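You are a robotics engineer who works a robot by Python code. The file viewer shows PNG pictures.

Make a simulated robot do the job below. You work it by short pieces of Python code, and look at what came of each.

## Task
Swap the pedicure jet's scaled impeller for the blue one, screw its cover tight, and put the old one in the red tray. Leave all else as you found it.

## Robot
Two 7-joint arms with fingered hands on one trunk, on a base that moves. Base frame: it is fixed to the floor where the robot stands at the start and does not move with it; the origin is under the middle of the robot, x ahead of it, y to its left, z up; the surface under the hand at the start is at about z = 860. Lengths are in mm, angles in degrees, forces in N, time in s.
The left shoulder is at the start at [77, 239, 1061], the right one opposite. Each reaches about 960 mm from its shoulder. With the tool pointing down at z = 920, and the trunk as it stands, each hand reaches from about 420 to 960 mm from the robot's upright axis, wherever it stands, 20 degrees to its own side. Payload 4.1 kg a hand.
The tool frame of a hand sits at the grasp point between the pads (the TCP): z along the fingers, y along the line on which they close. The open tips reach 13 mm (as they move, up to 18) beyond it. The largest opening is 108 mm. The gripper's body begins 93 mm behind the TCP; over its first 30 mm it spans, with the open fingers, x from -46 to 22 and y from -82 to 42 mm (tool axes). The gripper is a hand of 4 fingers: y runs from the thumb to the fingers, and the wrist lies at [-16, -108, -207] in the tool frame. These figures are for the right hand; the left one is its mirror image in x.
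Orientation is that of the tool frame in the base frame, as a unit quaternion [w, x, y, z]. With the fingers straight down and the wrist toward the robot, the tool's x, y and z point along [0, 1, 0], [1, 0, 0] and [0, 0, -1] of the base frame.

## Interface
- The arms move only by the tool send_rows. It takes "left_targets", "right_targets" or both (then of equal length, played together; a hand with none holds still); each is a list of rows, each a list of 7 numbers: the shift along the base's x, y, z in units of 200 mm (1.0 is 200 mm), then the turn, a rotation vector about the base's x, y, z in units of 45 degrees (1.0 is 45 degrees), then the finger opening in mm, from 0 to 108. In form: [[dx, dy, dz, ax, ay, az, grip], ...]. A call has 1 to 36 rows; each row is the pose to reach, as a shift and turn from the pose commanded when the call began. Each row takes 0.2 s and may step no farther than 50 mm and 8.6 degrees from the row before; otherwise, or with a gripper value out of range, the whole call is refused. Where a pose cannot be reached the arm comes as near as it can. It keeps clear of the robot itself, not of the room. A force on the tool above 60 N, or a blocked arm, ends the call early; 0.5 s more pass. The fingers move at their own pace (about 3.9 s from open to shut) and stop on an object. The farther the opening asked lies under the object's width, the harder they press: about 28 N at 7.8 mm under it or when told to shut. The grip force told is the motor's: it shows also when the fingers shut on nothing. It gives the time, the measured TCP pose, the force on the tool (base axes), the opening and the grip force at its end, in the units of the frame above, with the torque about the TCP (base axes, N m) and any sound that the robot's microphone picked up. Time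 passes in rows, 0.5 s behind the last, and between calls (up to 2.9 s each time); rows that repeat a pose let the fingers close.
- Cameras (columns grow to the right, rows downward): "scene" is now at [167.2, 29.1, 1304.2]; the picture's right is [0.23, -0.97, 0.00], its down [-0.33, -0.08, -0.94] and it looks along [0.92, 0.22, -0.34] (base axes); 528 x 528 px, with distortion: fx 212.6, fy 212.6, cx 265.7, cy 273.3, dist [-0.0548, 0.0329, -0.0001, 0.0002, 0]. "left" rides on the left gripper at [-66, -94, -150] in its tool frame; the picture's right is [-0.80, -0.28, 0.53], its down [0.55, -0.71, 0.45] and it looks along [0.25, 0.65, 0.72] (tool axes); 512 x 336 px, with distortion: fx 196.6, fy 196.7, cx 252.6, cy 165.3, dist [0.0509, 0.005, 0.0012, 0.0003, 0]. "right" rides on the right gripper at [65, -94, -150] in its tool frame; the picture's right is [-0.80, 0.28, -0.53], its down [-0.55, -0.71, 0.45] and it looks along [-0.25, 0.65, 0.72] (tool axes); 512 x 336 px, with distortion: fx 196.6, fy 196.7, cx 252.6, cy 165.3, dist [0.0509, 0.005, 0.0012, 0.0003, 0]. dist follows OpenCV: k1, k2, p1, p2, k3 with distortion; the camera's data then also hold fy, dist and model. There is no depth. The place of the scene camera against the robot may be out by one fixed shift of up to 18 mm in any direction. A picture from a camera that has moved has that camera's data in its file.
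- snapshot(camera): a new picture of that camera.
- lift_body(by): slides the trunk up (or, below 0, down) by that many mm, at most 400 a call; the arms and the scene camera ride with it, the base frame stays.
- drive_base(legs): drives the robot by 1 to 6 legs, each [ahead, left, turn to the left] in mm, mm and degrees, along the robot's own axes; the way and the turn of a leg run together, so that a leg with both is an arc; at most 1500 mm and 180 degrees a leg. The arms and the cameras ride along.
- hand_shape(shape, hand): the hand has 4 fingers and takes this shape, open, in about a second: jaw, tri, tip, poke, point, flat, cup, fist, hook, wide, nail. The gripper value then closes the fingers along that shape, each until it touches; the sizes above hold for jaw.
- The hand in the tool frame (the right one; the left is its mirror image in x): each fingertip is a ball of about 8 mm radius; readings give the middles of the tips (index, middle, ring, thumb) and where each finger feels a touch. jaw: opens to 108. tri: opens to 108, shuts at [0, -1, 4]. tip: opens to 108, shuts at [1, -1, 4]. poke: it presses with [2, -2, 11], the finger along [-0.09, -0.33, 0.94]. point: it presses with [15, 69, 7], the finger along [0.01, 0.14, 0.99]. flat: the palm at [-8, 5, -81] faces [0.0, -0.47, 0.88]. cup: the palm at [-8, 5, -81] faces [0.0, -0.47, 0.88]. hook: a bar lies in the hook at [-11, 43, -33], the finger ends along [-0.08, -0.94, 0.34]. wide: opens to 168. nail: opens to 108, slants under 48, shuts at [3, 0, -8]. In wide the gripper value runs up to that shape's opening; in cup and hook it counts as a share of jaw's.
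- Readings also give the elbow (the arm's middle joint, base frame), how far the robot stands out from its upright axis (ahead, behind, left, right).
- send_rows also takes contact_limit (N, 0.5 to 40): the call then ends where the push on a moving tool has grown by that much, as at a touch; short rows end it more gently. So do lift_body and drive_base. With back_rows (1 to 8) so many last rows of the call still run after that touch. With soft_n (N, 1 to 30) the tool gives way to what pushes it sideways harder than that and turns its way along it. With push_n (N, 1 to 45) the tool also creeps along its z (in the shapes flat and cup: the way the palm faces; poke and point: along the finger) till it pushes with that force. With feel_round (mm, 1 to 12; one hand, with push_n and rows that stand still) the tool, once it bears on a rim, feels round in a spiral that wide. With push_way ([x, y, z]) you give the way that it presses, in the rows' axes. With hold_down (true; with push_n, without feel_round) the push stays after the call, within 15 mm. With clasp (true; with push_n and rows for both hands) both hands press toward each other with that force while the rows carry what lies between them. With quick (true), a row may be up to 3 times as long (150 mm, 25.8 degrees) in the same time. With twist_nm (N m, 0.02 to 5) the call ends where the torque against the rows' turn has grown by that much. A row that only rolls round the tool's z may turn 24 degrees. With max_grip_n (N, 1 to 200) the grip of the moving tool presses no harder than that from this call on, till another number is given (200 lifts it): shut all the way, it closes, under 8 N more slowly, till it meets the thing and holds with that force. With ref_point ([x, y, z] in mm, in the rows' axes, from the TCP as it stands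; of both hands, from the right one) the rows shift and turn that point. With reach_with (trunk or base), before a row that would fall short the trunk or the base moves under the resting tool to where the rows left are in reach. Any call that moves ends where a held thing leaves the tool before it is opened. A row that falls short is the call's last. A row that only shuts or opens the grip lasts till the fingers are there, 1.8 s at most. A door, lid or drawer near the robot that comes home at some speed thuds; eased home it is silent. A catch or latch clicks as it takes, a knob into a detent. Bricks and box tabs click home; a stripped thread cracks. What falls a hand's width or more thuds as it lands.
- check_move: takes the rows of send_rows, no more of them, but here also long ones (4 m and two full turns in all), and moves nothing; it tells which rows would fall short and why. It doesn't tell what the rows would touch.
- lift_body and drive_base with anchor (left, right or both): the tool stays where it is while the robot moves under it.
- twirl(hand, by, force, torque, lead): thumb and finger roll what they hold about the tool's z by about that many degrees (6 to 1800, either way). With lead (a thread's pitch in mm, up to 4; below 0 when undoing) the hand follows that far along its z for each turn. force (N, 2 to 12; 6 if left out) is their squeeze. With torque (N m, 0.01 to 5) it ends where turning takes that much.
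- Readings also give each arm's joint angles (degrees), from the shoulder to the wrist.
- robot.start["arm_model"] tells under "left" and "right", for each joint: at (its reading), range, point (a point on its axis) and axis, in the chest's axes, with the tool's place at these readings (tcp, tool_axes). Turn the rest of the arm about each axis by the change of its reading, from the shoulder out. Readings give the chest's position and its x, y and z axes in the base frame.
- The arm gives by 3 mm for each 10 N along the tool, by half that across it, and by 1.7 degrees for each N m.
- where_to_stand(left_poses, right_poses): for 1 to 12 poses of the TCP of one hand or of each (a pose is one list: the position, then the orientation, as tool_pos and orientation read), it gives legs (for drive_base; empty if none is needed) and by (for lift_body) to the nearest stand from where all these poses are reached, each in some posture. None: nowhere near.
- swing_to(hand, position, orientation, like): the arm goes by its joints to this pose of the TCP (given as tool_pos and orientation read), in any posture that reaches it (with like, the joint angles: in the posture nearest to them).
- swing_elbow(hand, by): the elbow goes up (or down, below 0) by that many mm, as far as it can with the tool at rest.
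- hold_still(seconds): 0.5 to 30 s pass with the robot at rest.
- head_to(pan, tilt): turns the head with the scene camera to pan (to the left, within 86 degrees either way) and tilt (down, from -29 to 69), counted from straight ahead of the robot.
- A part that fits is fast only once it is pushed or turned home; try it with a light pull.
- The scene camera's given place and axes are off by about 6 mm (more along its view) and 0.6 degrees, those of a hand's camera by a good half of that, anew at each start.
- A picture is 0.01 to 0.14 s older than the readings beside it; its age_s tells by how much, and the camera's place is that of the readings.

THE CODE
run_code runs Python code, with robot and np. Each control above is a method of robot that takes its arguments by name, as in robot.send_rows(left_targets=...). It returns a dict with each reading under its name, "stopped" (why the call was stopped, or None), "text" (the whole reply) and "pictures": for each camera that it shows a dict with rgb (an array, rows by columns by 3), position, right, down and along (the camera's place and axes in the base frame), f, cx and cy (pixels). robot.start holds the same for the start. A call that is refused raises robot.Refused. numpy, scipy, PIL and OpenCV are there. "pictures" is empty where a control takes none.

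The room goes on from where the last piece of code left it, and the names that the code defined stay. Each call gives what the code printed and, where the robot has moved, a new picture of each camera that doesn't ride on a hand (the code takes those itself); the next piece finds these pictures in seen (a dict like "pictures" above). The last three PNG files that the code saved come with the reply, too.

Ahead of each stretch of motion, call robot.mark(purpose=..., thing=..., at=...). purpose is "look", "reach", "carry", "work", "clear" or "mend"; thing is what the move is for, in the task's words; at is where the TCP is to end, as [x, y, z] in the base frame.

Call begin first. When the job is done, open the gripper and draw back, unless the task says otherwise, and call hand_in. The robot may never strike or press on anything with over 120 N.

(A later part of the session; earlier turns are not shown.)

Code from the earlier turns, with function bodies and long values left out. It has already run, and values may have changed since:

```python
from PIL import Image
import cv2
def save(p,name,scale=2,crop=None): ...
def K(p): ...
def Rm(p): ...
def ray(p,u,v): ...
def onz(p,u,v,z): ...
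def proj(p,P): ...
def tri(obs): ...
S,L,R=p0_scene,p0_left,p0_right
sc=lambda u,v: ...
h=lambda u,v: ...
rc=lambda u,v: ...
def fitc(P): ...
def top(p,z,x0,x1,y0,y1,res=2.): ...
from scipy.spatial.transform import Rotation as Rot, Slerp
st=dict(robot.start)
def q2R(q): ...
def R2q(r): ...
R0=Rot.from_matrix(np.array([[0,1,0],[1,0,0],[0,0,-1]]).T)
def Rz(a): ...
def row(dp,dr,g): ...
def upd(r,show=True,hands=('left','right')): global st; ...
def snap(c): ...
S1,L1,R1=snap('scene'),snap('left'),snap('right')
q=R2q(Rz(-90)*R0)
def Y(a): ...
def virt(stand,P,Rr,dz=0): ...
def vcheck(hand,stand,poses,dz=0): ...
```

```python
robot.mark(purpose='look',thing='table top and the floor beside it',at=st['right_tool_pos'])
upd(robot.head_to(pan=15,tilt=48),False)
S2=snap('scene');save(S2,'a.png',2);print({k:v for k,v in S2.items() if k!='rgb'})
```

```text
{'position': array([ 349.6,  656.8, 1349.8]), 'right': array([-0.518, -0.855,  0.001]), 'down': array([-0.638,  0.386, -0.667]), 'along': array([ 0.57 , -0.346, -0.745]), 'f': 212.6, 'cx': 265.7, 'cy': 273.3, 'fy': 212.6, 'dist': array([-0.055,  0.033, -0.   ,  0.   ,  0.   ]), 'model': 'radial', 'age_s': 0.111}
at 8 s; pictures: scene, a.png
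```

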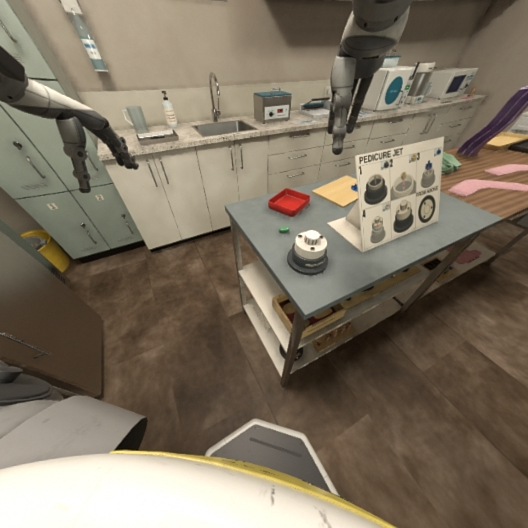

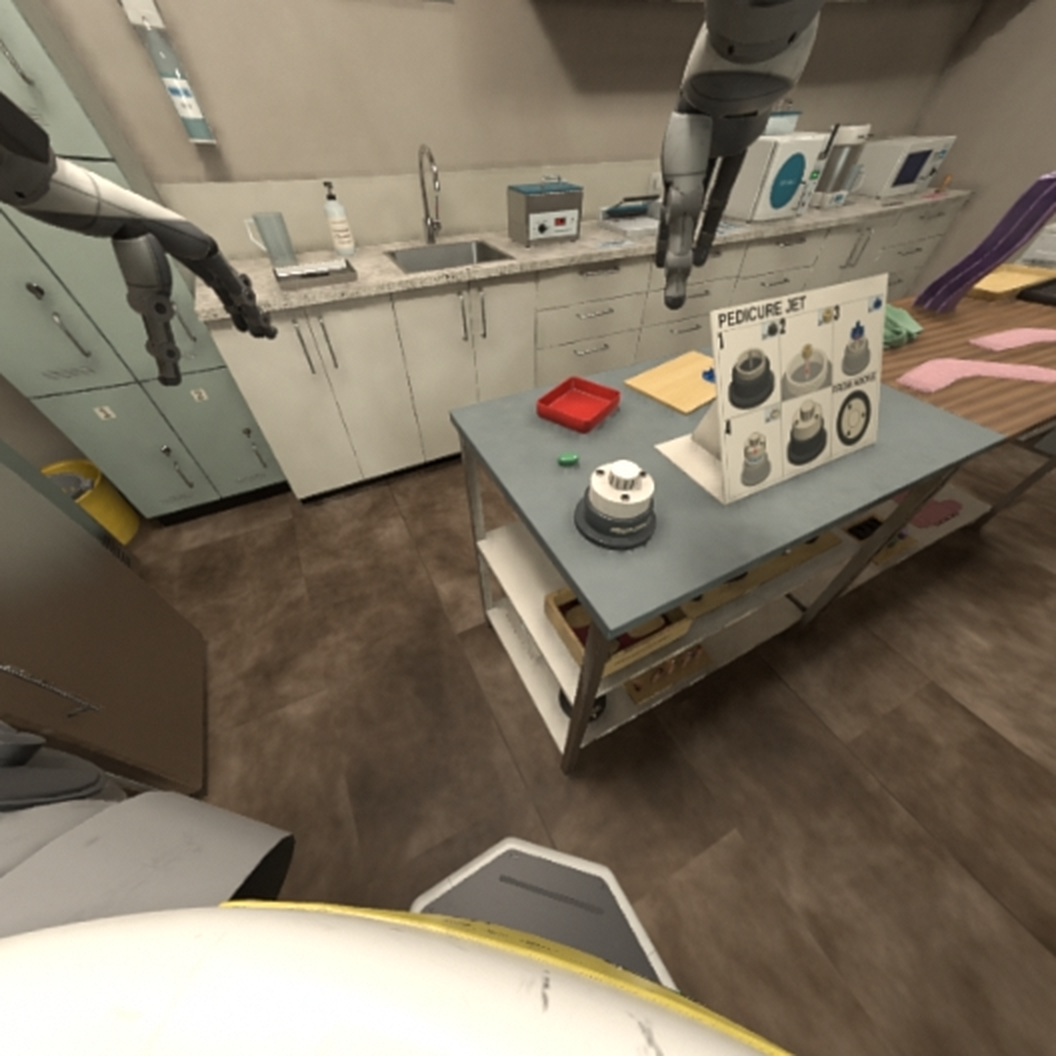

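```python
x,y,hd=st['robot x, y, heading']
for uv in [(511,836),(607,865),(411,905),(680,990)]:
    print([ (Rz(-hd).apply(onz(S2,*h(*uv),z)-[x,y,0])).round() for z in (150,300)])
print('fridge',onz(S2,*h(205,790),0),onz(S2,*h(205,640),0))
def leg(a,b):
    d=Rz(-a[2]).apply([b[0]-a[0],b[1]-a[1],0])[:2];t=np.radians(b[2]-a[2])
    V=np.array([[np.sin(t),-(1-np.cos(t))],[1-np.cos(t),np.sin(t)]])/t if abs(t)>1e-6 else np.eye(2)
    v=np.linalg.solve(V,d);return [float(v[0]),float(v[1]),float(np.degrees(t))]
def along(a,l,s):
    t=np.radians(l[2])*s+1e-9;V=np.array([[np.sin(t),-(1-np.cos(t))],[1-np.cos(t),np.sin(t)]])/t
    d=Rz(a[2]).apply([*(V@np.array(l[:2])*s),0]);return [a[0]+d[0],a[1]+d[1],a[2]+l[2]*s]
a=(x,y,hd);l=leg(a,(1080,755,-136));print(l)
for s in np.linspace(0,1,9):
    b=along(a,l,s);f=lambda v:(Rz(b[2]).apply([*v,0])[:2]+b[:2]).round()
    print(np.round(b),'Lelbow',f((141,690)),'Lhand',f((560,464)),'Rhand',f((670,24)))
```

```text
[array([282., 118., 150.]), array([265., 107., 300.])]
[array([ 286., -112.,  150.]), array([268., -94., 300.])]
[array([102., 292., 150.]), array([108., 259., 300.])]
[array([ 129., -279.,  150.]), array([ 131., -240.,  300.])]
fridge [1070.704 1314.354    0.   ] [1612.204 1280.762    0.   ]
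[-31.85578966241965, 948.5258935466233, -89.6]
[225. 744. -46.] Lelbow [ 822. 1118.] Lhand [947. 659.] Rhand [704. 276.]
[316. 820. -58.] Lelbow [ 974. 1071.] Lhand [1007.  596.] Rhand [695. 267.]
[420. 877. -69.] Lelbow [1114.  995.] Lhand [1055.  523.] Rhand [684. 261.]
[532. 913. -80.] Lelbow [1236.  894.] Lhand [1087.  442.] Rhand [672. 257.]
[650. 926. -91.] Lelbow [1337.  770.] Lhand [1102.  356.] Rhand [660. 255.]
[ 768.  916. -102.] Lelbow [1412.  630.] Lhand [1101.  269.] Rhand [648. 256.]
[ 882.  883. -114.] Lelbow [1458.  478.] Lhand [1083.  184.] Rhand [636. 259.]
[ 987.  829. -125.] Lelbow [1473.  319.] Lhand [1049.  104.] Rhand [625. 265.]
[1080.  755. -136.] Lelbow [1458.  161.] Lhand [999.  32.] Rhand [615. 272.]
at 8 s; pictures: none, as the robot has not moved
```

```python
robot.mark(purpose='reach',thing='pedicure jet, from the left end of the table',at=[665,322,1232])
upd(robot.drive_base(legs=[l]))
S3,L3,R3=snap('scene'),snap('left'),snap('right')
save(S3,'a.png',3,(60,100,460,400));save(L3,'b.png',2);save(R3,'c.png',2)
```

```text
time: 14.1
left_tool_pos: [1082.0, 103.4, 1157.8]
left_orientation: [-0.001, 0.931, -0.366, -0.001]
left_ft_force: [0.6, 0.7, 0.0]
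left_wrist_torque: [-0.02, 0.01, 0.0]
left_finger_gap: 107.4
left_finger_force: 0.0
left_shape: jaw
left_fingertips: [[-8.7, 60.6, 4.1], [9.6, 62.1, 4.3], [28.1, 61.6, 0.5], [6.9, -61.7, 2.9]]
left_joint angles: [17.4, 86.1, 21.4, 127.5, 85.8, -94.5, 40.4]
left_elbow: [1432.9, 253.8, 1159.8]
right_tool_pos: [686.4, 323.5, 1231.5]
right_orientation: [-0.001, 0.931, -0.366, -0.001]
right_ft_force: [-0.4, -1.0, -0.2]
right_wrist_torque: [-0.02, -0.01, -0.02]
right_finger_gap: 107.9
right_finger_force: 0.1
right_shape: jaw
right_fingertips: [[9.1, 61.4, 3.7], [-9.7, 62.1, 3.7], [-27.9, 62.4, 0.0], [-6.5, -61.3, 1.9]]
right_joint angles: [106.8, 38.8, -56.5, 85.0, -105.4, 100.7, -114.3]
right_elbow: [558.3, 668.3, 1336.4]
trunk travel left (down, up): [-666.0, 274.0]
robot x, y, heading: [1074.5, 778.7, -133.0]
stands out: [680.0, 289.0, 695.0, 380.0]
chest position: [1076.1, 774.0, 1158.9]
chest axes: [[-0.6809, -0.7323, -0.0036], [0.7323, -0.6809, -0.0018], [-0.0011, -0.0038, 1.0]]
head pan, tilt: [15.1, 48.0]
cut short: leg 1
at 14 s; pictures: scene, a.png, b.png, c.png
```

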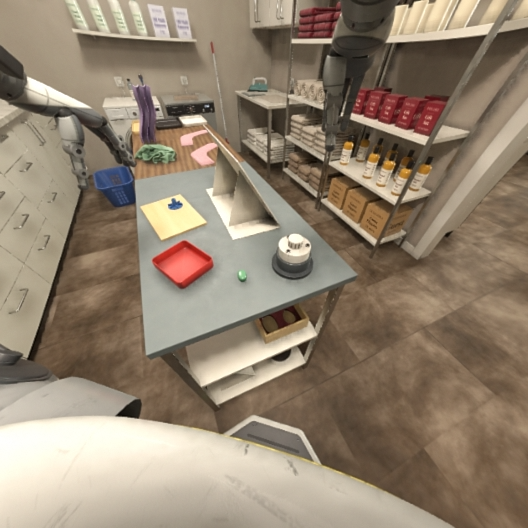

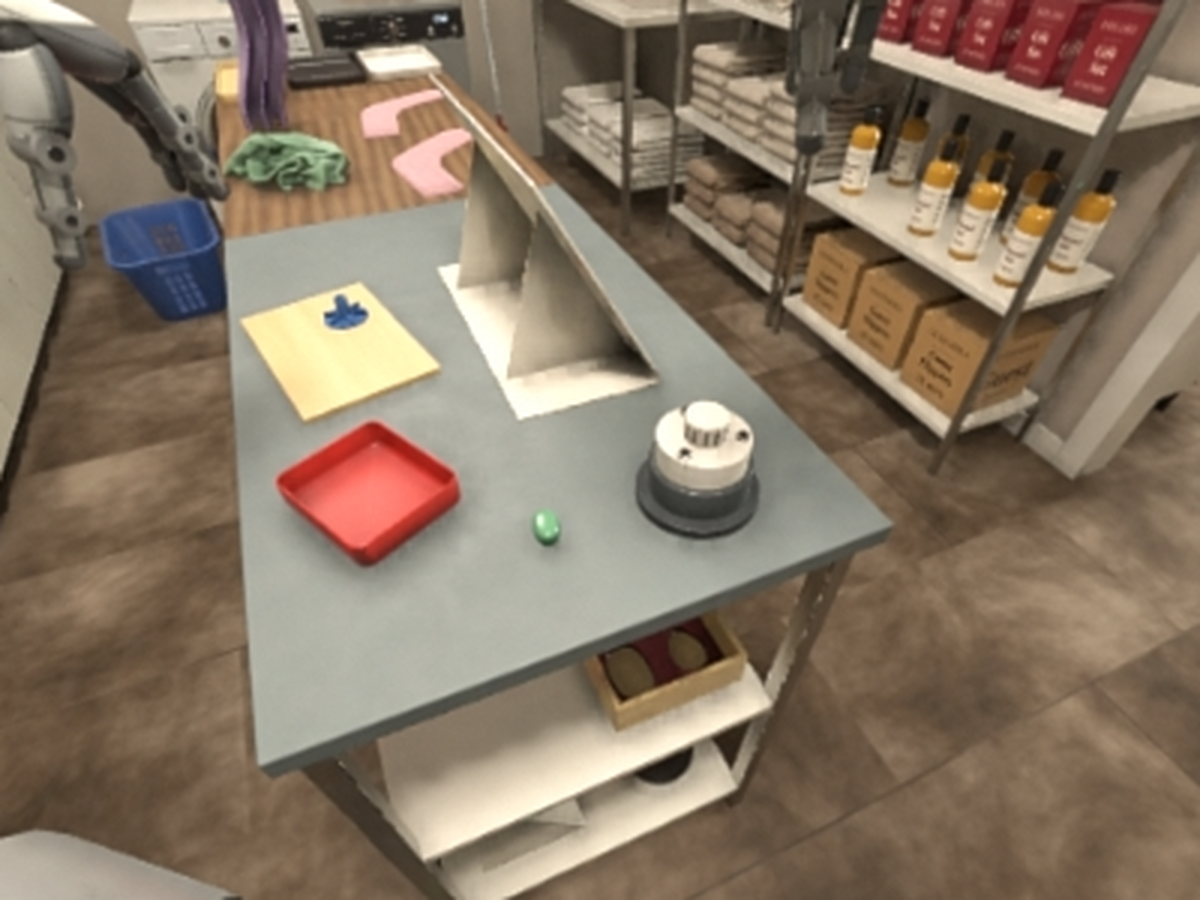

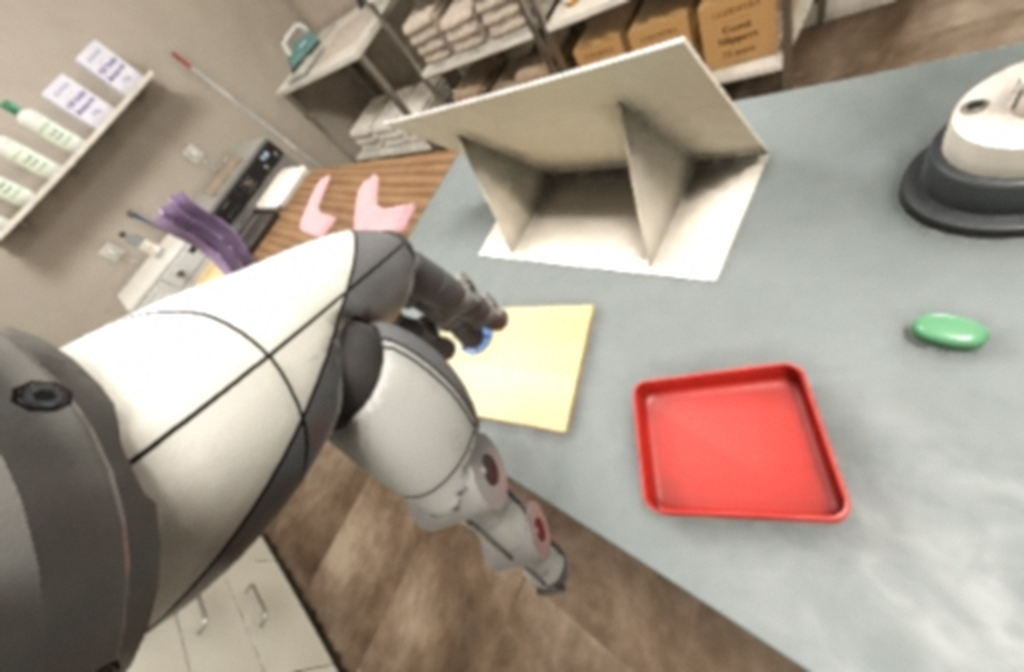

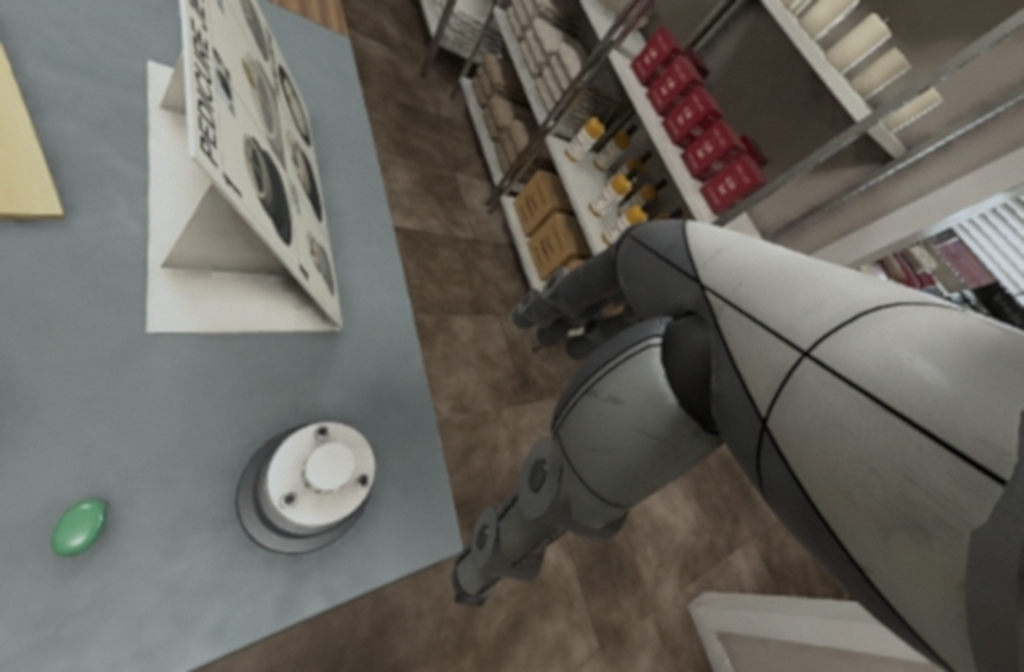

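```python
print(st['stopped'])
s3=lambda u,v:(60+u/3-.5,100+v/3-.5)
print('blue disc',onz(S3,*s3(346,317),872),tri([(S3,*s3(346,317)),(R1,*h(558,266))]))
print('knob',tri([(S3,*s3(707,414)),(R3,*h(330,466)),(R1,*h(380,442)),(R,*h(137,185))]))
print('holes')
for o in [[(R3,*h(289,498)),(R1,*h(352,421)),(R,*rc(398,118))],[(R3,*h(363,481)),(R1,*h(365,482)),(R,*rc(166,211))],[(R3,*h(322,431)),(R1,*h(408,438)),(R,*rc(476,289))]]: print(tri(o))
cur=tuple(st['robot x, y, heading'])
for ya in (-100,-115):
  for dz in (0,-50):
    print(vcheck('left',cur,[([967,y,890],Y(ya)) for y in (-200,-220,-234,-245,-260,-280)],dz)[:200])
save(R3,'a.png',8,(105,195,205,290));save(S3,'b.png',12,(150,185,200,225));save(S3,'c.png',10,(260,222,325,287))
```

```text
None
blue disc [ 959.488 -255.595  872.   ] (array([ 959.3, -223.9,  884.5]), [4.0, 4.0])
knob (array([702. , 286.1, 972.3]), [10.2, 4.4, 5.3, 3.4])
holes
(array([734.7, 303.8, 949.8]), [0.7, 2.4, 2.4])
(array([670.2, 308.7, 947.6]), [1.6, 1.4, 0.8])
(array([698.3, 250.8, 946.7]), [0.4, 1.1, 1.1])
left hand would fall short: row 5, 6 (row 5: the arm is stretched; short by 7.0 mm and 0.0 degrees; no clear posture reaches the last pose from here; it does with the base 100.0 mm ahead and 0.0 to th
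left hand would fall short: row 5, 6 (row 5: the arm is stretched; short by 5.0 mm and 0.0 degrees; no clear posture reaches the last pose from here; it does with the base 100.0 mm ahead and 0.0 to th
left hand would fall short: row 5, 6 (row 5: the arm is stretched; short by 14.0 mm and 0.0 degrees; no clear posture reaches the last pose from here; it does with the base 100.0 mm ahead and 0.0 to t
left hand would fall short: row 5, 6 (row 5: the arm is stretched; short by 10.0 mm and 0.0 degrees; no clear posture reaches the last pose from here; it does with the base 100.0 mm ahead and 0.0 to t
at 14 s; pictures: scene, a.png, b.png, c.png
```

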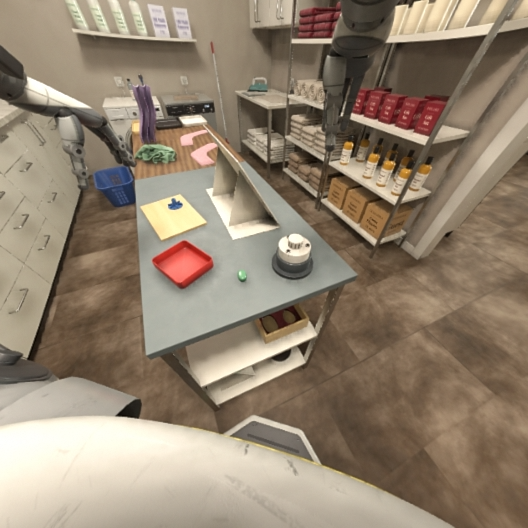

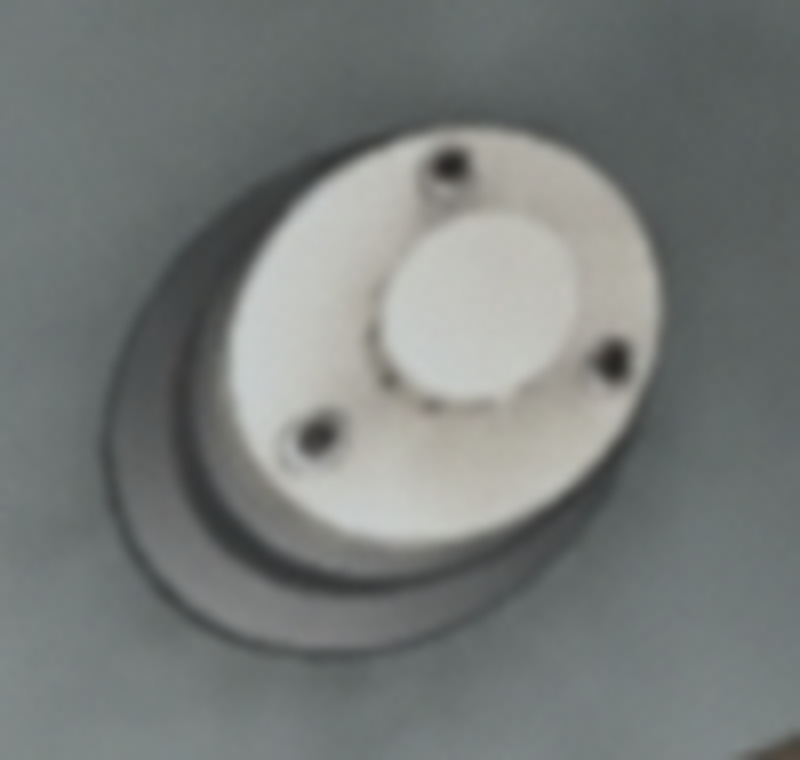

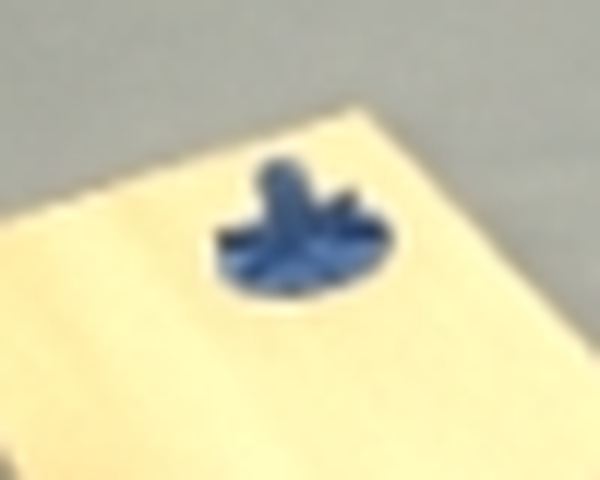

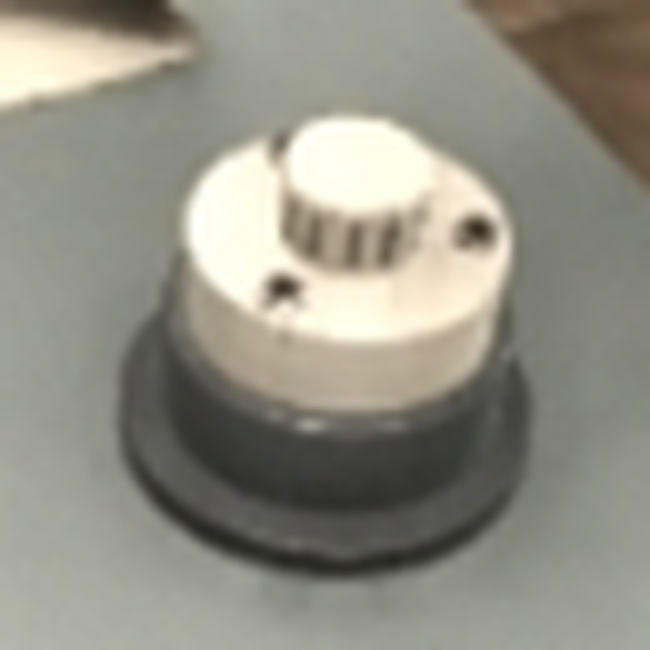

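```python
robot.mark(purpose='reach',thing='pedicure jet, from the left end of the table',at=[645,330,1232])
upd(robot.drive_base(legs=[leg(cur,(1075,750,-137))]),False)
print(st['robot x, y, heading'],st['right_tool_pos'],st['stopped'],st['text'][-80:])
S4,L4,R4=snap('scene'),snap('left'),snap('right')
cur=tuple(st['robot x, y, heading'])
J=np.array([701.,288.])
print(vcheck('right',cur,[([*J,1100],Y(cur[2]-70)),([*J,1020],Y(cur[2]-125))]+[([*J,965],Y(cur[2]+a)) for a in (-125,-90,-45,0,30,45,50,55,60,65)]))
print(vcheck('left',cur,[([967,y,890],Y(-105)) for y in (-200,-240,-260,-280,-300)])[:100])
print('knob',tri([(R3,164.6,232.6),(R1,*h(380,442)),(R,*h(137,185))]))
save(R4,'a.png',2);save(L4,'b.png',2)
```

```text
[1079.5, 749.0, -136.9] [654.3, 323.6, 1232.5] None 0.6825, -0.7309, -0.0021], [-0.0015, -0.0043, 1.0]]
head pan, tilt: [15.1, 48.0]
every row is in reach
left hand would fall short: row 5 (row 5: the arm is stretched; short by 8.0 mm and 0.0 degrees; no 
knob (array([701.2, 288.9, 965.6]), [0.9, 1.2, 1.0])
at 16 s; pictures: scene, a.png, b.png
```

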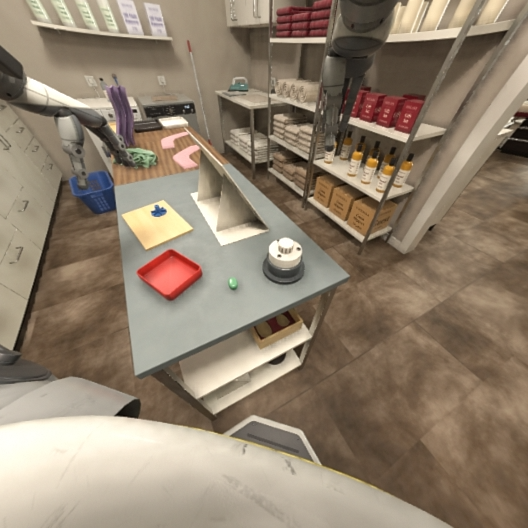

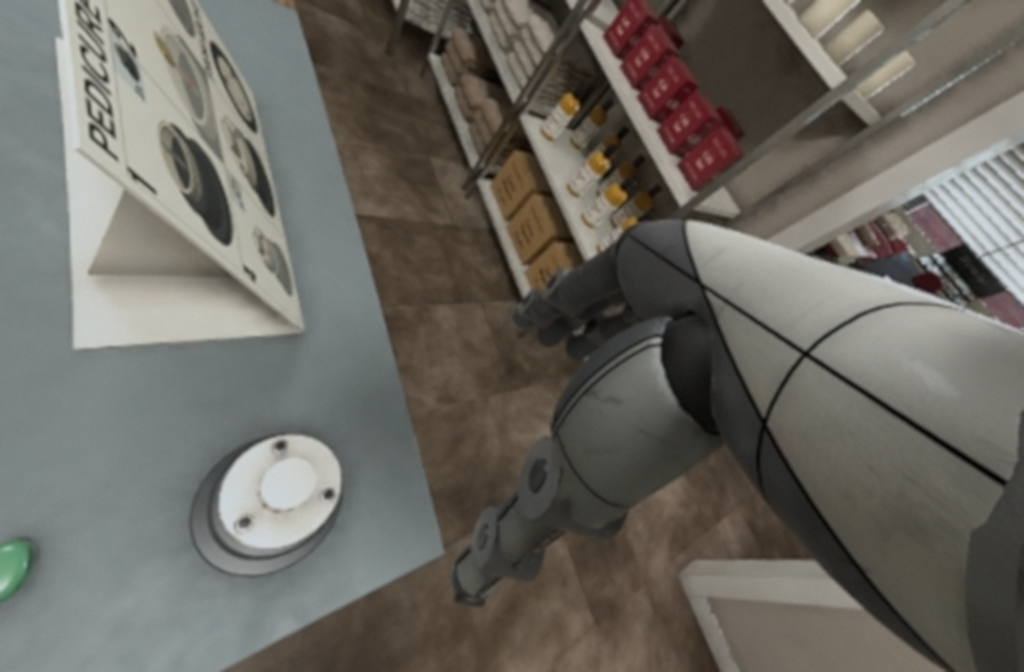

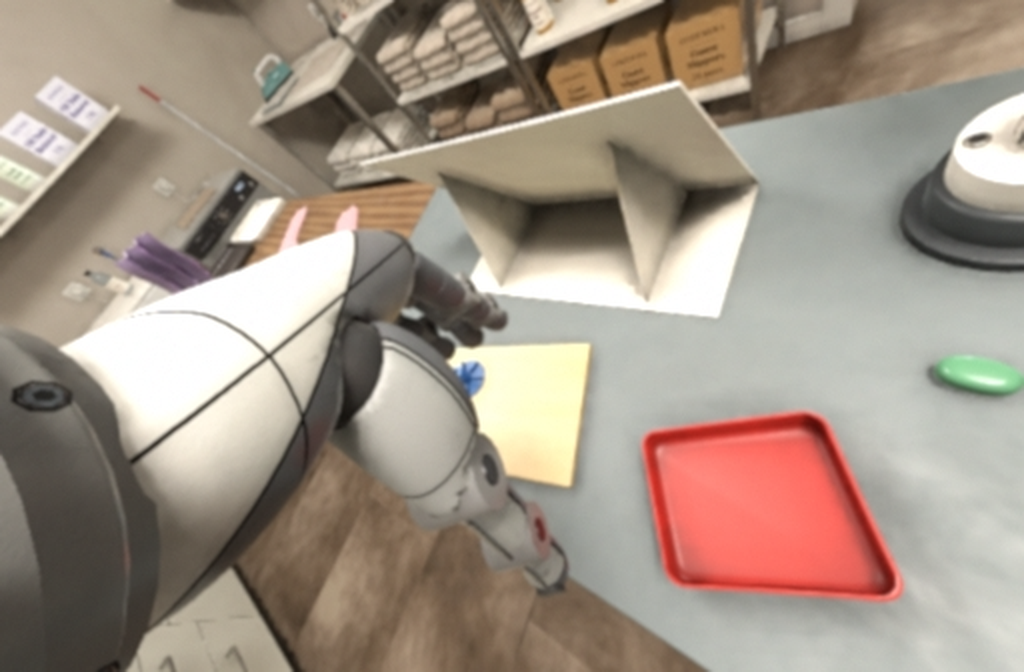

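```python
cmd={}
def sync(hand):
    g=cmd[hand][2] if hand in cmd else 108
    cmd[hand]=[np.array(st[hand+'_tool_pos'],float),q2R(st[hand+'_orientation']),g]
sync('left');sync('right')
def plan(hand,wps,v=40,w=8.2,hold=0):
    p,r,g=cmd[hand];out=[]
    for wp in wps:
        P,Rr,G=wp[:3];vv=wp[3] if len(wp)>3 else v
        P=p if P is None else np.array(P,float);G=g if G is None else G
        if Rr is None: rv=np.zeros(3)
        elif isinstance(Rr,Rot): rv=(Rr*r.inv()).as_rotvec(degrees=True)
        else: rv=np.array([0,0,float(Rr)])   # relative turn about base z
        n=max(1,int(np.ceil(max(np.linalg.norm(P-p)/vv,np.linalg.norm(rv)/w)-1e-6)))
        for i in range(1,n+1):
            s=i/n;out.append((p+(P-p)*s,Rot.from_rotvec(rv*s,degrees=True)*r,g+(G-g)*s))
        p,r,g=out[-1]
    return out+[out[-1]]*hold
def torows(hand,pl):
    p,r,g=cmd[hand];return [row(P-p,Rr*r.inv(),G) for P,Rr,G in pl]
def yaw(r): y=r.apply([0,1,0]);return float(np.degrees(np.arctan2(y[1],y[0])))
KN=set(robot.start.keys())
def brief(r,hands):
    for hd in hands:
        q=q2R(r[hd+'_orientation'])
        print(hd,'pos',r[hd+'_tool_pos'],'yaw %.1f'%yaw(q),'z',q.apply([0,0,1]),'F',r[hd+'_ft_force'],'T',r[hd+'_wrist_torque'],'gap',r[hd+'_finger_gap'],'gf',r[hd+'_finger_force'])
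        print('  tips',r[hd+'_fingertips'],'q',r[hd+'_joint angles'],'elbow',r[hd+'_elbow'])
    print('  t',r['time'],'stopped',r['stopped'],{k:v for k,v in r.items() if k not in KN})
def run(pls,**kw):
    n=max(len(p) for p in pls.values())
    a={hd+'_targets':torows(hd,pl+[pl[-1]]*(n-len(pl))) for hd,pl in pls.items()}
    r=robot.send_rows(**a,**kw);upd(r,False)
    for hd,pl in pls.items():
        cmd[hd]=list(pl[-1])
        if r['stopped'] or 'push_n' in kw or 'soft_n' in kw: sync(hd)
    brief(r,pls.keys());return r
def go(hand,wps,v=40,w=8.2,hold=0,**kw): return run({hand:plan(hand,wps,v,w,hold)},**kw)
J=np.array([701.2,288.5])
robot.mark(purpose='reach',thing="the jet's cover",at=[*J,966])
upd(robot.hand_shape(shape='tri',hand='right'),False)
r=go('right',[([*J,1005],Y(-255),64)])
R5=snap('right');save(R5,'a.png',2)
```

```text
right pos [703.8, 292.6, 1004.8] yaw 105.1 z [ 0.003  0.006 -1.   ] F [0.1, 0.3, -1.1] T [0.0, 0.02, 0.02] gap 62.8 gf 0.1
  tips [[9.0, 39.8, 4.0], [-8.8, 40.4, 4.8], [-26.9, -7.0, -58.8], [-3.5, -39.0, 2.8]] q [113.3, 5.3, -114.7, 42.8, -50.8, 111.5, -15.1] elbow [698.5, 516.2, 1287.0]
  t 20.6 stopped None {"right joints allow a turn about the tool's z of": [210.0, -180.0]}
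at 21 s; pictures: scene, a.png
```

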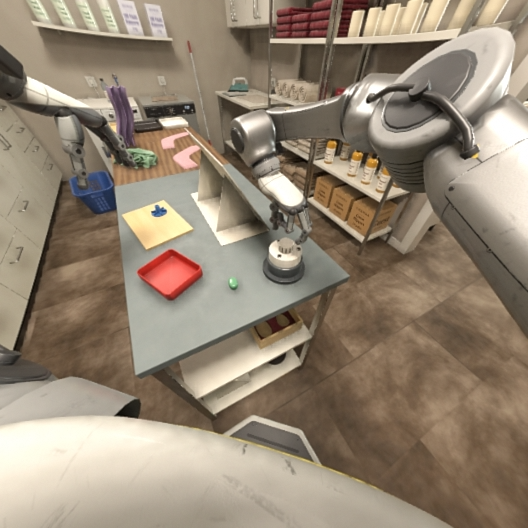

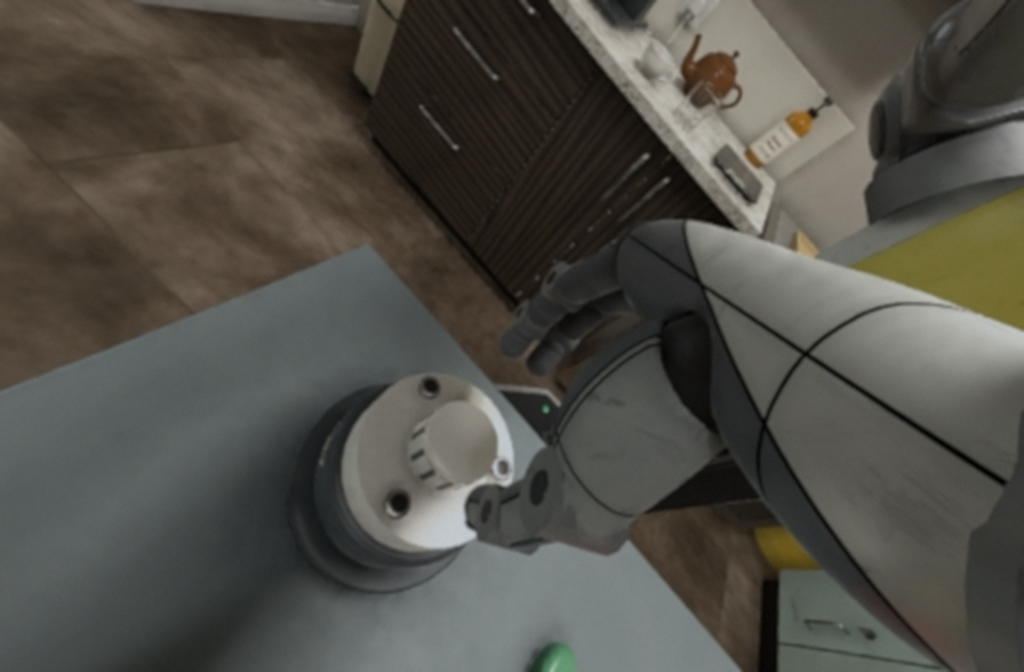

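```python
def circ(c,r,n=72,a0=0,a1=360):
    t=np.radians(np.linspace(a0,a1,n,endpoint=False));return np.c_[c[0]+r*np.cos(t),c[1]+r*np.sin(t),np.full(n,c[2])]
def over(p,name,crop,scale,sets=(),gain=1.):
    im=Image.fromarray(np.clip(p['rgb']*float(gain),0,255).astype('u1')).crop(crop);im=np.array(im.resize((im.width*scale,im.height*scale),Image.BICUBIC))
    cols=[(255,0,0),(0,255,0),(0,128,255),(255,255,0),(255,0,255),(0,255,255)]
    for i,P in enumerate(sets):
        for u,v in proj(p,P): cv2.circle(im,(int(round((u+.5-crop[0])*scale)),int(round((v+.5-crop[1])*scale))),1,cols[i%6],-1)
    Image.fromarray(im).save(name)
def dark(p,uv,rad):
    g=p['rgb'].astype(float).mean(2);u,v=uv
    for it in range(4):
        yy,xx=np.mgrid[:g.shape[0],:g.shape[1]];m=(xx-u)**2+(yy-v)**2<rad*rad
        lo=g[m].min();hi=np.percentile(g[m],75);w=np.clip((lo+hi)/2-g,0,None)*m
        u,v=(w*xx).sum()/w.sum(),(w*yy).sum()/w.sum()
    return u,v
H=[]
for o in [[(R3,289,498,5),(R4,244,522,5),(R5,503,467,4),(R1,352,421,5)],[(R3,363,481,5),(R4,328,493,5),(R5,430,386,5),(R1,365,482,5),(R,66,205,6)],[(R3,322,431,4),(R4,281,444,4),(R5,398,504,8),(R1,408,438,4),(R,190,236,5)]]:
    ob=[(p,*dark(p,h(u,v),rd)) for p,u,v,rd in o];X,e=tri(ob);H.append(X);print(X,e,[onz(*b,947)[:2].round(1) for b in ob])
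print(np.mean(H,0))
over(R5,'a.png',(135,170,275,305),7,[circ([*J,965.6],21),circ([*J,943],48),circ([*J,861],67)],1.3)
```

```text
[735.  304.1 945.8] [1.5, 1.7, 2.9, 2.2] [array([734.1, 305.3]), array([735.3, 306. ]), array([737.1, 302. ]), array([733. , 303.2])]
[670.5 308.9 945.8] [1.3, 1.7, 2.3, 2.3, 1.1] [array([670. , 309.9]), array([670.9, 310.7]), array([671.9, 306.1]), array([668.5, 307.8]), array([671.1, 308.6])]
[698.9 250.7 945.6] [1.5, 1.6, 2.9, 1.9, 1.2] [array([698. , 251.9]), array([699.3, 252.6]), array([700.6, 248.1]), array([696.9, 250.9]), array([699.5, 250.3])]
[701.467 287.9   945.733]
at 21 s; pictures: a.png
```

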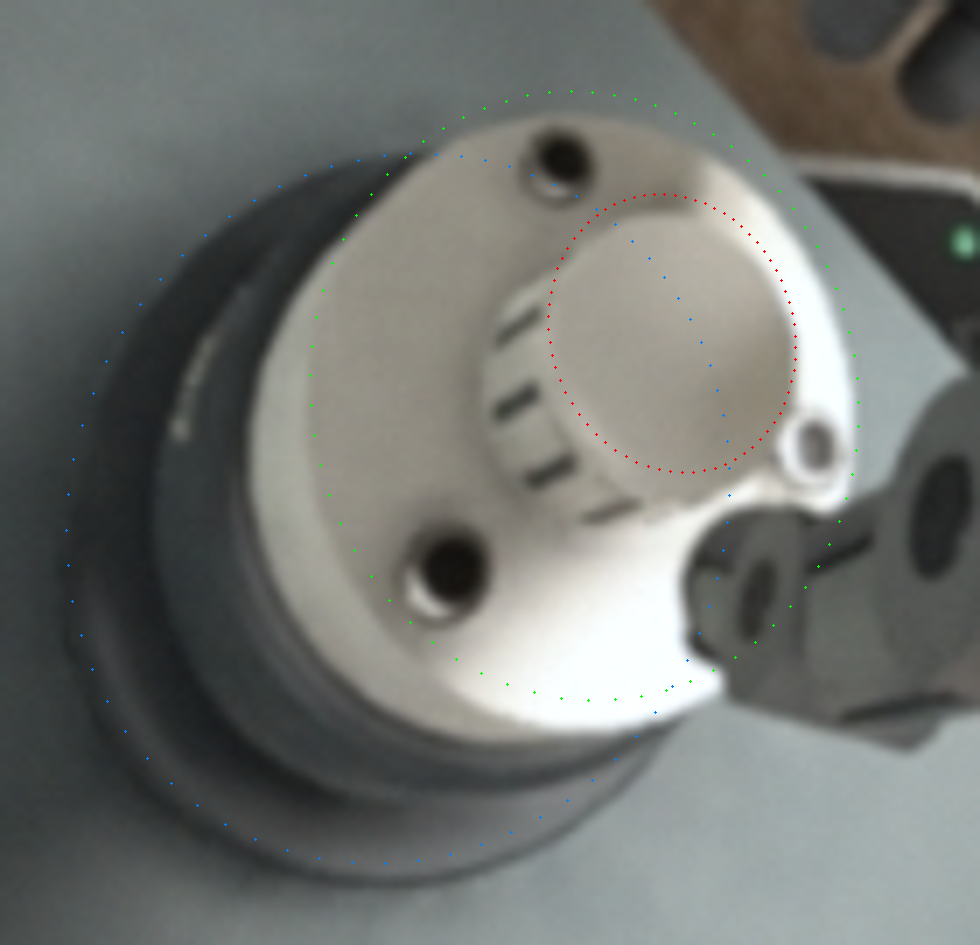

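```python
from scipy.optimize import least_squares
def fix(p,e):
    q=dict(p);M=Rm(p);q['position']=np.array(p['position'])+M@e[:3];M2=M@Rot.from_rotvec(e[3:6],degrees=True).as_matrix()
    q['right'],q['down'],q['along']=M2.T;return q
featsR=[]
for o in [[(R3,289,498,5),(R4,244,522,5),(R5,503,467,4),(R1,352,421,5)],[(R3,363,481,5),(R4,328,493,5),(R5,430,386,5),(R1,365,482,5),(R,66,205,6)],[(R3,322,431,4),(R4,281,444,4),(R5,398,504,8),(R1,408,438,4),(R,190,236,5)]]:
    featsR.append([(p,*dark(p,h(u,v),rd)) for p,u,v,rd in o])
def corner(p,u,v):
    g=cv2.cvtColor(p['rgb'],cv2.COLOR_RGB2GRAY);c=np.array([[h(u,v)]],'f4')
    c2=cv2.cornerSubPix(g,c.copy(),(5,5),(-1,-1),(3,50,.01));return tuple(c2[0,0]) if np.linalg.norm(c2-c)<1.5 else tuple(c[0,0])
for o in [[(R3,463,554),(R4,443,553),(R5,368,244)],[(R1,458,346),(R3,146,332),(R4,73,349)],[(R,338,65),(R1,190,157)],[(R1,496,464),(R3,342,331),(R4,305,333),(R,301,428)]]:
    featsR.append([(p,*corner(p,u,v)) for p,u,v in o])
def ba(feats,sig=.4):
    X0=np.array([tri(f)[0] for f in feats])
    def res(x):
        e=x[:6];X=x[6:].reshape(-1,3);out=list(e[:3]/3.)+list(e[3:]/.35)
        for f,P in zip(feats,X):
            for p,u,v in f: out+=list((proj(fix(p,e),P)[0]-[u,v])/sig)
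        return np.array(out)
    s=least_squares(res,np.r_[np.zeros(6),X0.ravel()],loss='soft_l1');C=np.sqrt(np.diag(np.linalg.inv(s.jac.T@s.jac)))
    print('e',s.x[:6],'sd',C[:9],'rms px',np.sqrt(np.mean(s.fun[6:]**2))*sig);return s.x[:6],s.x[6:].reshape(-1,3)
eR,X=ba(featsR);print(X,X[:3].mean(0))
J=X[:3].mean(0)[:2]
over(fix(R5,eR),'a.png',(135,170,275,305),7,[circ([*J,X[:3,2].mean()+19],21),circ([*J,X[:3,2].mean()-3],48),circ([*J,861],67)],1.3)
```

```text
e [ 0.388 -3.141  2.103 -0.042 -0.214 -0.384] sd [2.134 1.818 2.814 0.107 0.14  0.129 0.425 0.501 3.955] rms px 0.37107197691759364
[[ 734.248  303.697  949.417]
 [ 670.171  307.691  949.107]
 [ 698.761  250.435  948.675]
 [ 539.631  422.74   854.292]
 [ 824.199   89.384  867.402]
 [1161.464  378.844  857.389]
 [ 631.913  100.214  865.748]] [701.06  287.274 949.066]
at 21 s; pictures: a.png
```

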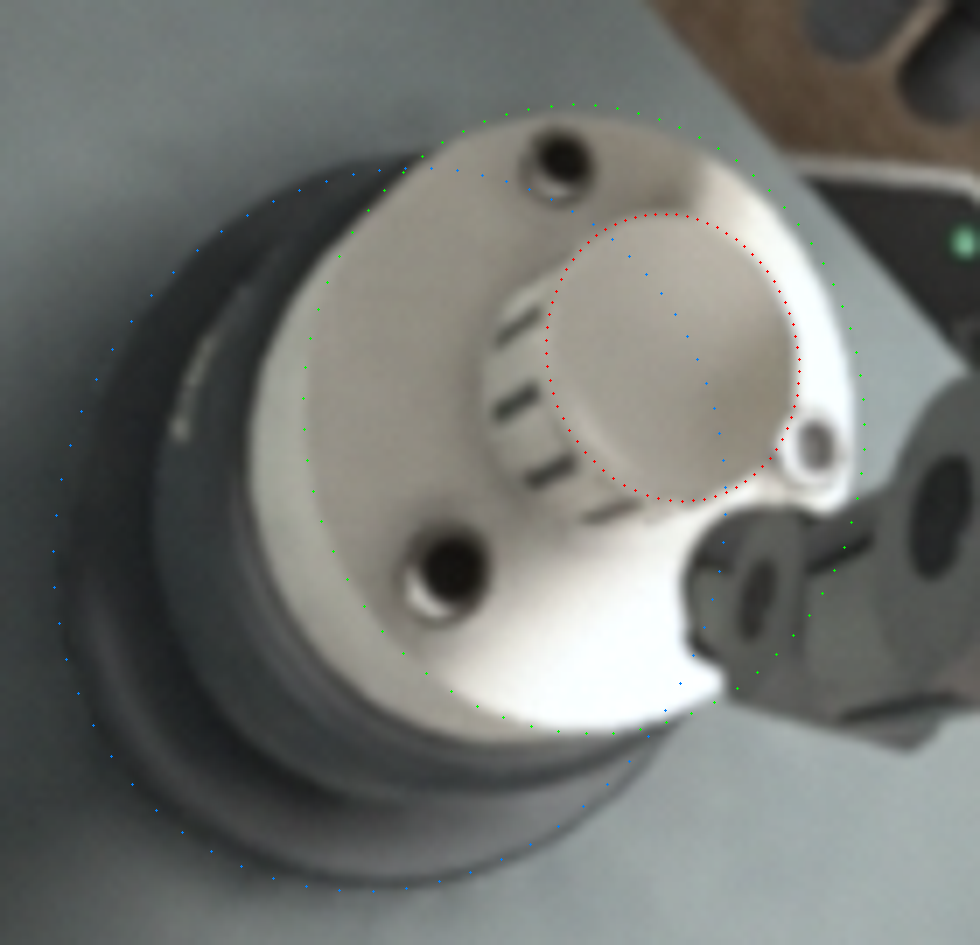

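```python
sync('right')
r=go('right',[([*J,980],Y(105),60),([*J,960.5],Y(105),54)],v=15,contact_limit=6)
if not r['stopped']:
    r=go('right',[(None,None,30)],hold=3)
R6=snap('right');save(R6,'a.png',4,(110,110,330,336))
print(r['text'])
```

```text
right pos [700.4, 286.0, 963.0] yaw 105.1 z [-0.002 -0.    -1.   ] F [-0.5, 0.0, -0.9] T [0.03, -0.03, 0.01] gap 54.7 gf 0.0
  tips [[9.4, 34.4, 4.0], [-10.0, 34.8, 3.9], [-26.9, -7.1, -60.1], [-3.4, -34.5, 2.6]] q [109.6, 3.0, -115.7, 40.6, -52.3, 108.9, -15.0] elbow [699.5, 509.8, 1255.2]
  t 22.8 stopped None {"right joints allow a turn about the tool's z of": [200.0, -180.0]}
right pos [700.4, 285.7, 963.2] yaw 105.1 z [-0.002 -0.    -1.   ] F [-1.6, 0.2, 0.6] T [0.02, -0.06, 0.07] gap 35.3 gf 15.9
  tips [[9.2, 24.2, 5.2], [-9.6, 25.7, 4.3], [-27.0, -5.0, -71.1], [-1.8, -25.2, 3.1]] q [109.6, 2.9, -115.8, 40.5, -52.3, 109.0, -15.1] elbow [701.9, 508.9, 1256.2]
  t 24.7 stopped None {'left_mean force': [-0.15, -0.2, -0.11], 'right_mean force': [-0.31, -0.42, 0.2], 'right_touch': [[7.1, 19.0, 4.6], [-9.6, 21.5, 3.7], None, [-1.5, -19.1, 3.2]], "right joints allow a turn about the tool's z of": [200.0, -180.0]}
time: 24.7
left_tool_pos: [1033.9, 76.0, 1157.8]
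left_orientation: [-0.001, 0.917, -0.399, 0.0]
left_ft_force: [0.6, -0.5, -0.2]
left_mean force: [-0.15, -0.2, -0.11]
left_wrist_torque: [-0.02, 0.0, 0.0]
left_finger_gap: 107.4
left_finger_force: 0.1
left_shape: jaw
left_fingertips: [[-8.7, 60.6, 4.1], [9.6, 62.1, 4.3], [28.1, 61.6, 0.5], [6.9, -61.7, 2.9]]
left_joint angles: [17.5, 86.2, 21.4, 127.6, 85.8, -94.5, 40.6]
left_elbow: [1392.6, 199.9, 1158.8]
right_tool_pos: [700.4, 285.7, 963.2]
right_orientation: [-0.001, -0.131, 0.991, 0.0]
right_ft_force: [-1.6, 0.2, 0.6]
right_mean force: [-0.31, -0.42, 0.2]
right_wrist_torque: [0.02, -0.06, 0.07]
right_finger_gap: 35.3
right_finger_force: 15.9
right_shape: tri
right_fingertips: [[9.2, 24.2, 5.2], [-9.6, 25.7, 4.3], [-27.0, -5.0, -71.1], [-1.8, -25.2, 3.1]]
right_touch: [[7.1, 19.0, 4.6], [-9.6, 21.5, 3.7], -, [-1.5, -19.1, 3.2]]
right_joint angles: [109.6, 2.9, -115.8, 40.5, -52.3, 109.0, -15.1]
right_elbow: [701.9, 508.9, 1256.2]
right joints allow a turn about the tool's z of: [200.0, -180.0]
trunk travel left (down, up): [-666.0, 274.0]
robot x, y, heading: [1079.5, 749.1, -136.9]
stands out: [728.0, 289.0, 696.0, 315.0]
chest position: [1074.4, 744.9, 1159.0]
chest axes: [[-0.7309, -0.6825, -0.0038], [0.6825, -0.7309, -0.0027], [-0.001, -0.0045, 1.0]]
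head pan, tilt: [15.1, 48.0]
at 25 s; pictures: scene, a.png
```

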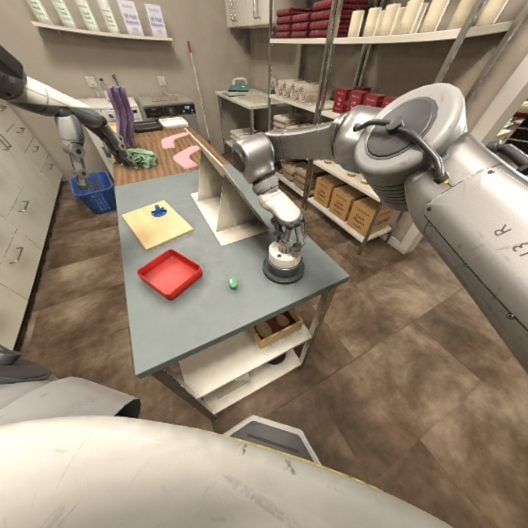

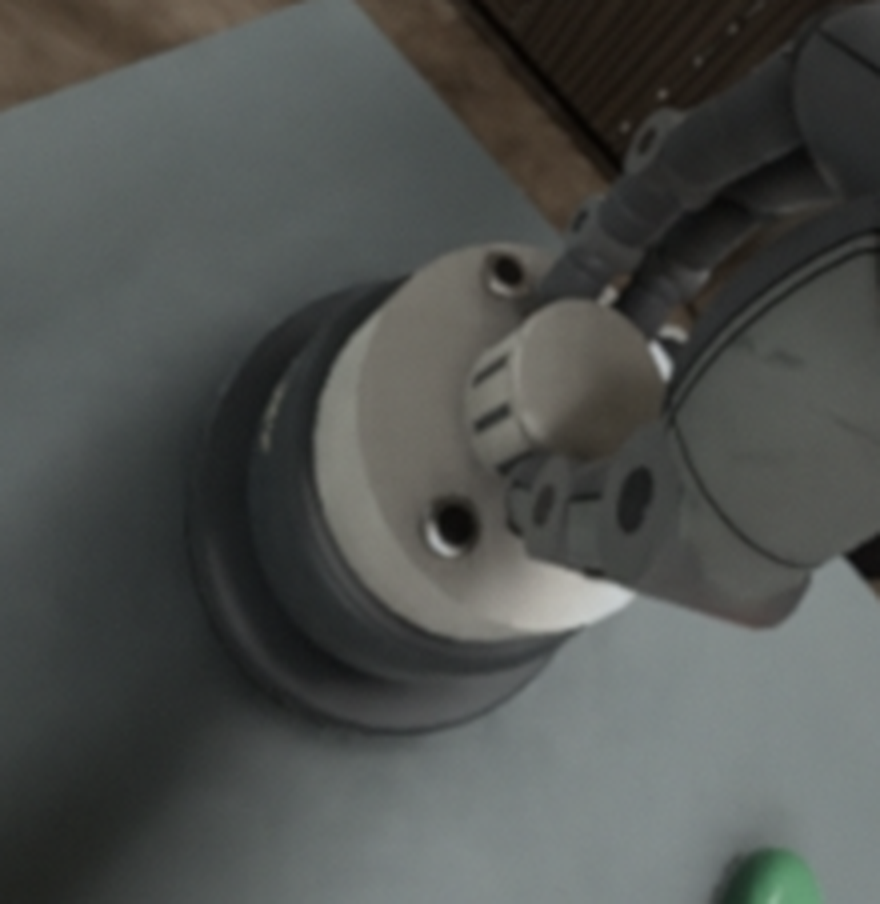

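```python
def arc(hand,C,ang,dz=0,g=None,w=12,pre=0,hold=0,start=None):
    p,r,g0=start or cmd[hand];g=g0 if g is None else g;C=np.array([C[0],C[1],0.]);n=int(np.ceil(abs(ang)/w))
    out=[(p,r,g)]*pre+[(C+Rz(ang*i/n).apply(p-C)+[0,0,dz*i/n],Rz(ang*i/n)*r,g) for i in range(1,n+1)]
    return out+[out[-1]]*hold
sync('right');JA=np.array([701.7,287.3])
robot.mark(purpose='work',thing="the jet's cover: unscrew",at=[*JA,963])
r=run({'right':arc('right',JA,18,g=20,w=4.5,pre=3,hold=2)},twist_nm=2.0)
R7=snap('right');save(R7,'a.png',4,(110,110,330,336))
print(onz(fix(R6,eR),110+266/4-.5,110+445/4-.5,890))
```

```text
right pos [699.5, 285.7, 963.4] yaw 122.0 z [-0.004 -0.001 -1.   ] F [-2.0, -0.5, 3.0] T [0.0, -0.02, -0.44] gap 31.5 gf 28.4
  tips [[8.4, 24.2, 3.8], [-9.6, 25.7, 4.3], [-26.9, -3.8, -71.3], [-1.1, -24.1, 3.4]] q [112.9, 4.1, -115.2, 48.3, -59.2, 103.6, -26.0] elbow [704.0, 516.4, 1277.8]
  t 27.0 stopped None {'left_mean force': [0.26, 0.13, -0.28], 'right_mean force': [-1.61, -0.78, 3.15], 'right_touch': [[7.7, 20.0, 3.6], [-8.4, 20.8, 3.9], None, [-2.0, -18.9, 3.1]], "right joints allow a turn about the tool's z of": [220.0, -160.0]}
[659.447 255.381 890.   ]
at 27 s; pictures: scene, a.png
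```

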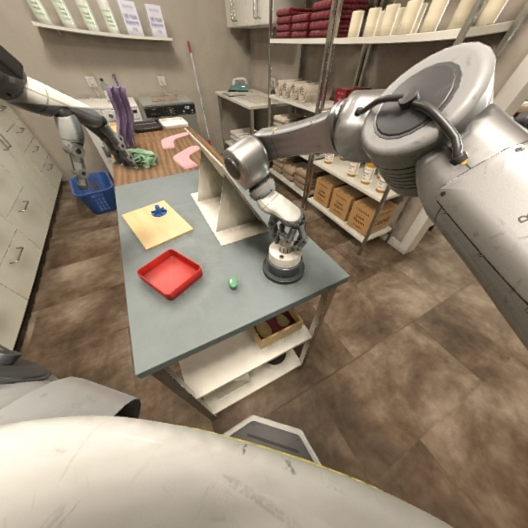

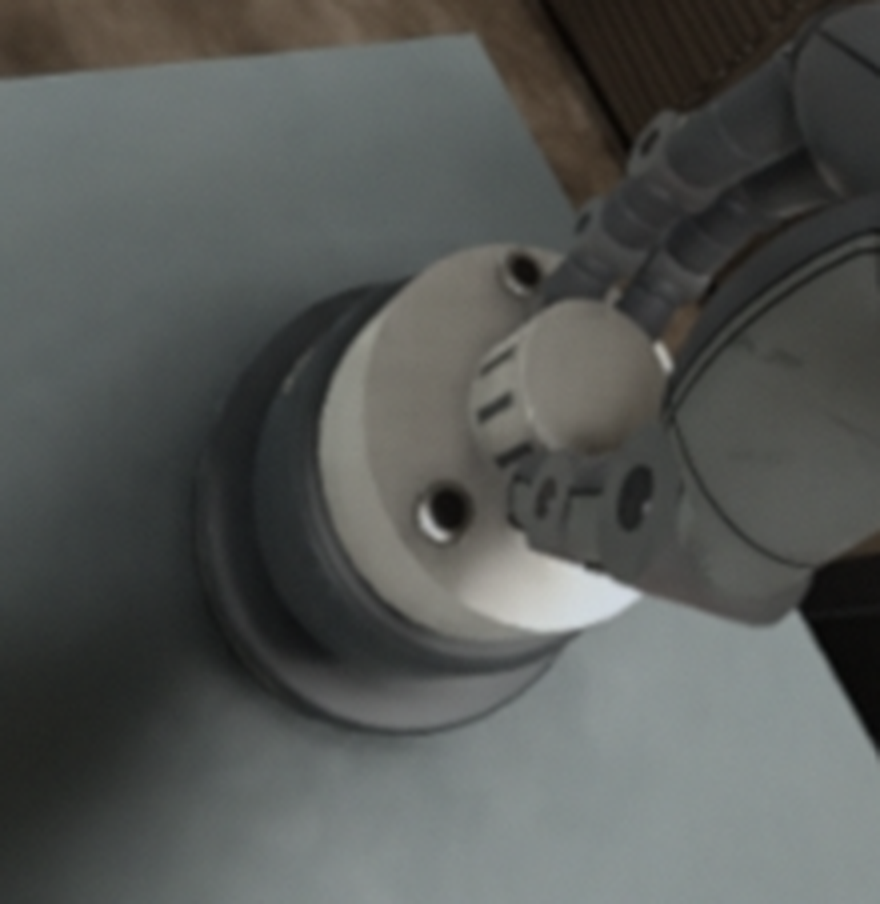

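```python
c4=lambda u,v:(110+u/4-.5,110+v/4-.5)
def ang(P,C=J): return round(float(np.degrees(np.arctan2(P[1]-C[1],P[0]-C[0]))),1)
for p,lab,nz in [(R6,(266,445),[(507,270),(456,520)]),(R7,(287,392),[(522,268),(446,507)])]:
    q=fix(p,eR);P=onz(q,*c4(*lab),890);print('label',P,ang(P))
    for uv in nz:
        P=onz(q,*dark(p,c4(*uv),7),949);print(' nozzle',P,ang(P))
```

```text
label [659.447 255.381 890.   ] -142.5
 nozzle [670.48  307.689 949.   ] 146.3
 nozzle [699.171 250.807 949.   ] -93.0
label [658.605 255.281 890.   ] -143.0
 nozzle [666.618 302.233 949.   ] 156.5
 nozzle [705.064 251.712 949.   ] -83.6
at 27 s; pictures: none, as the robot has not moved
```

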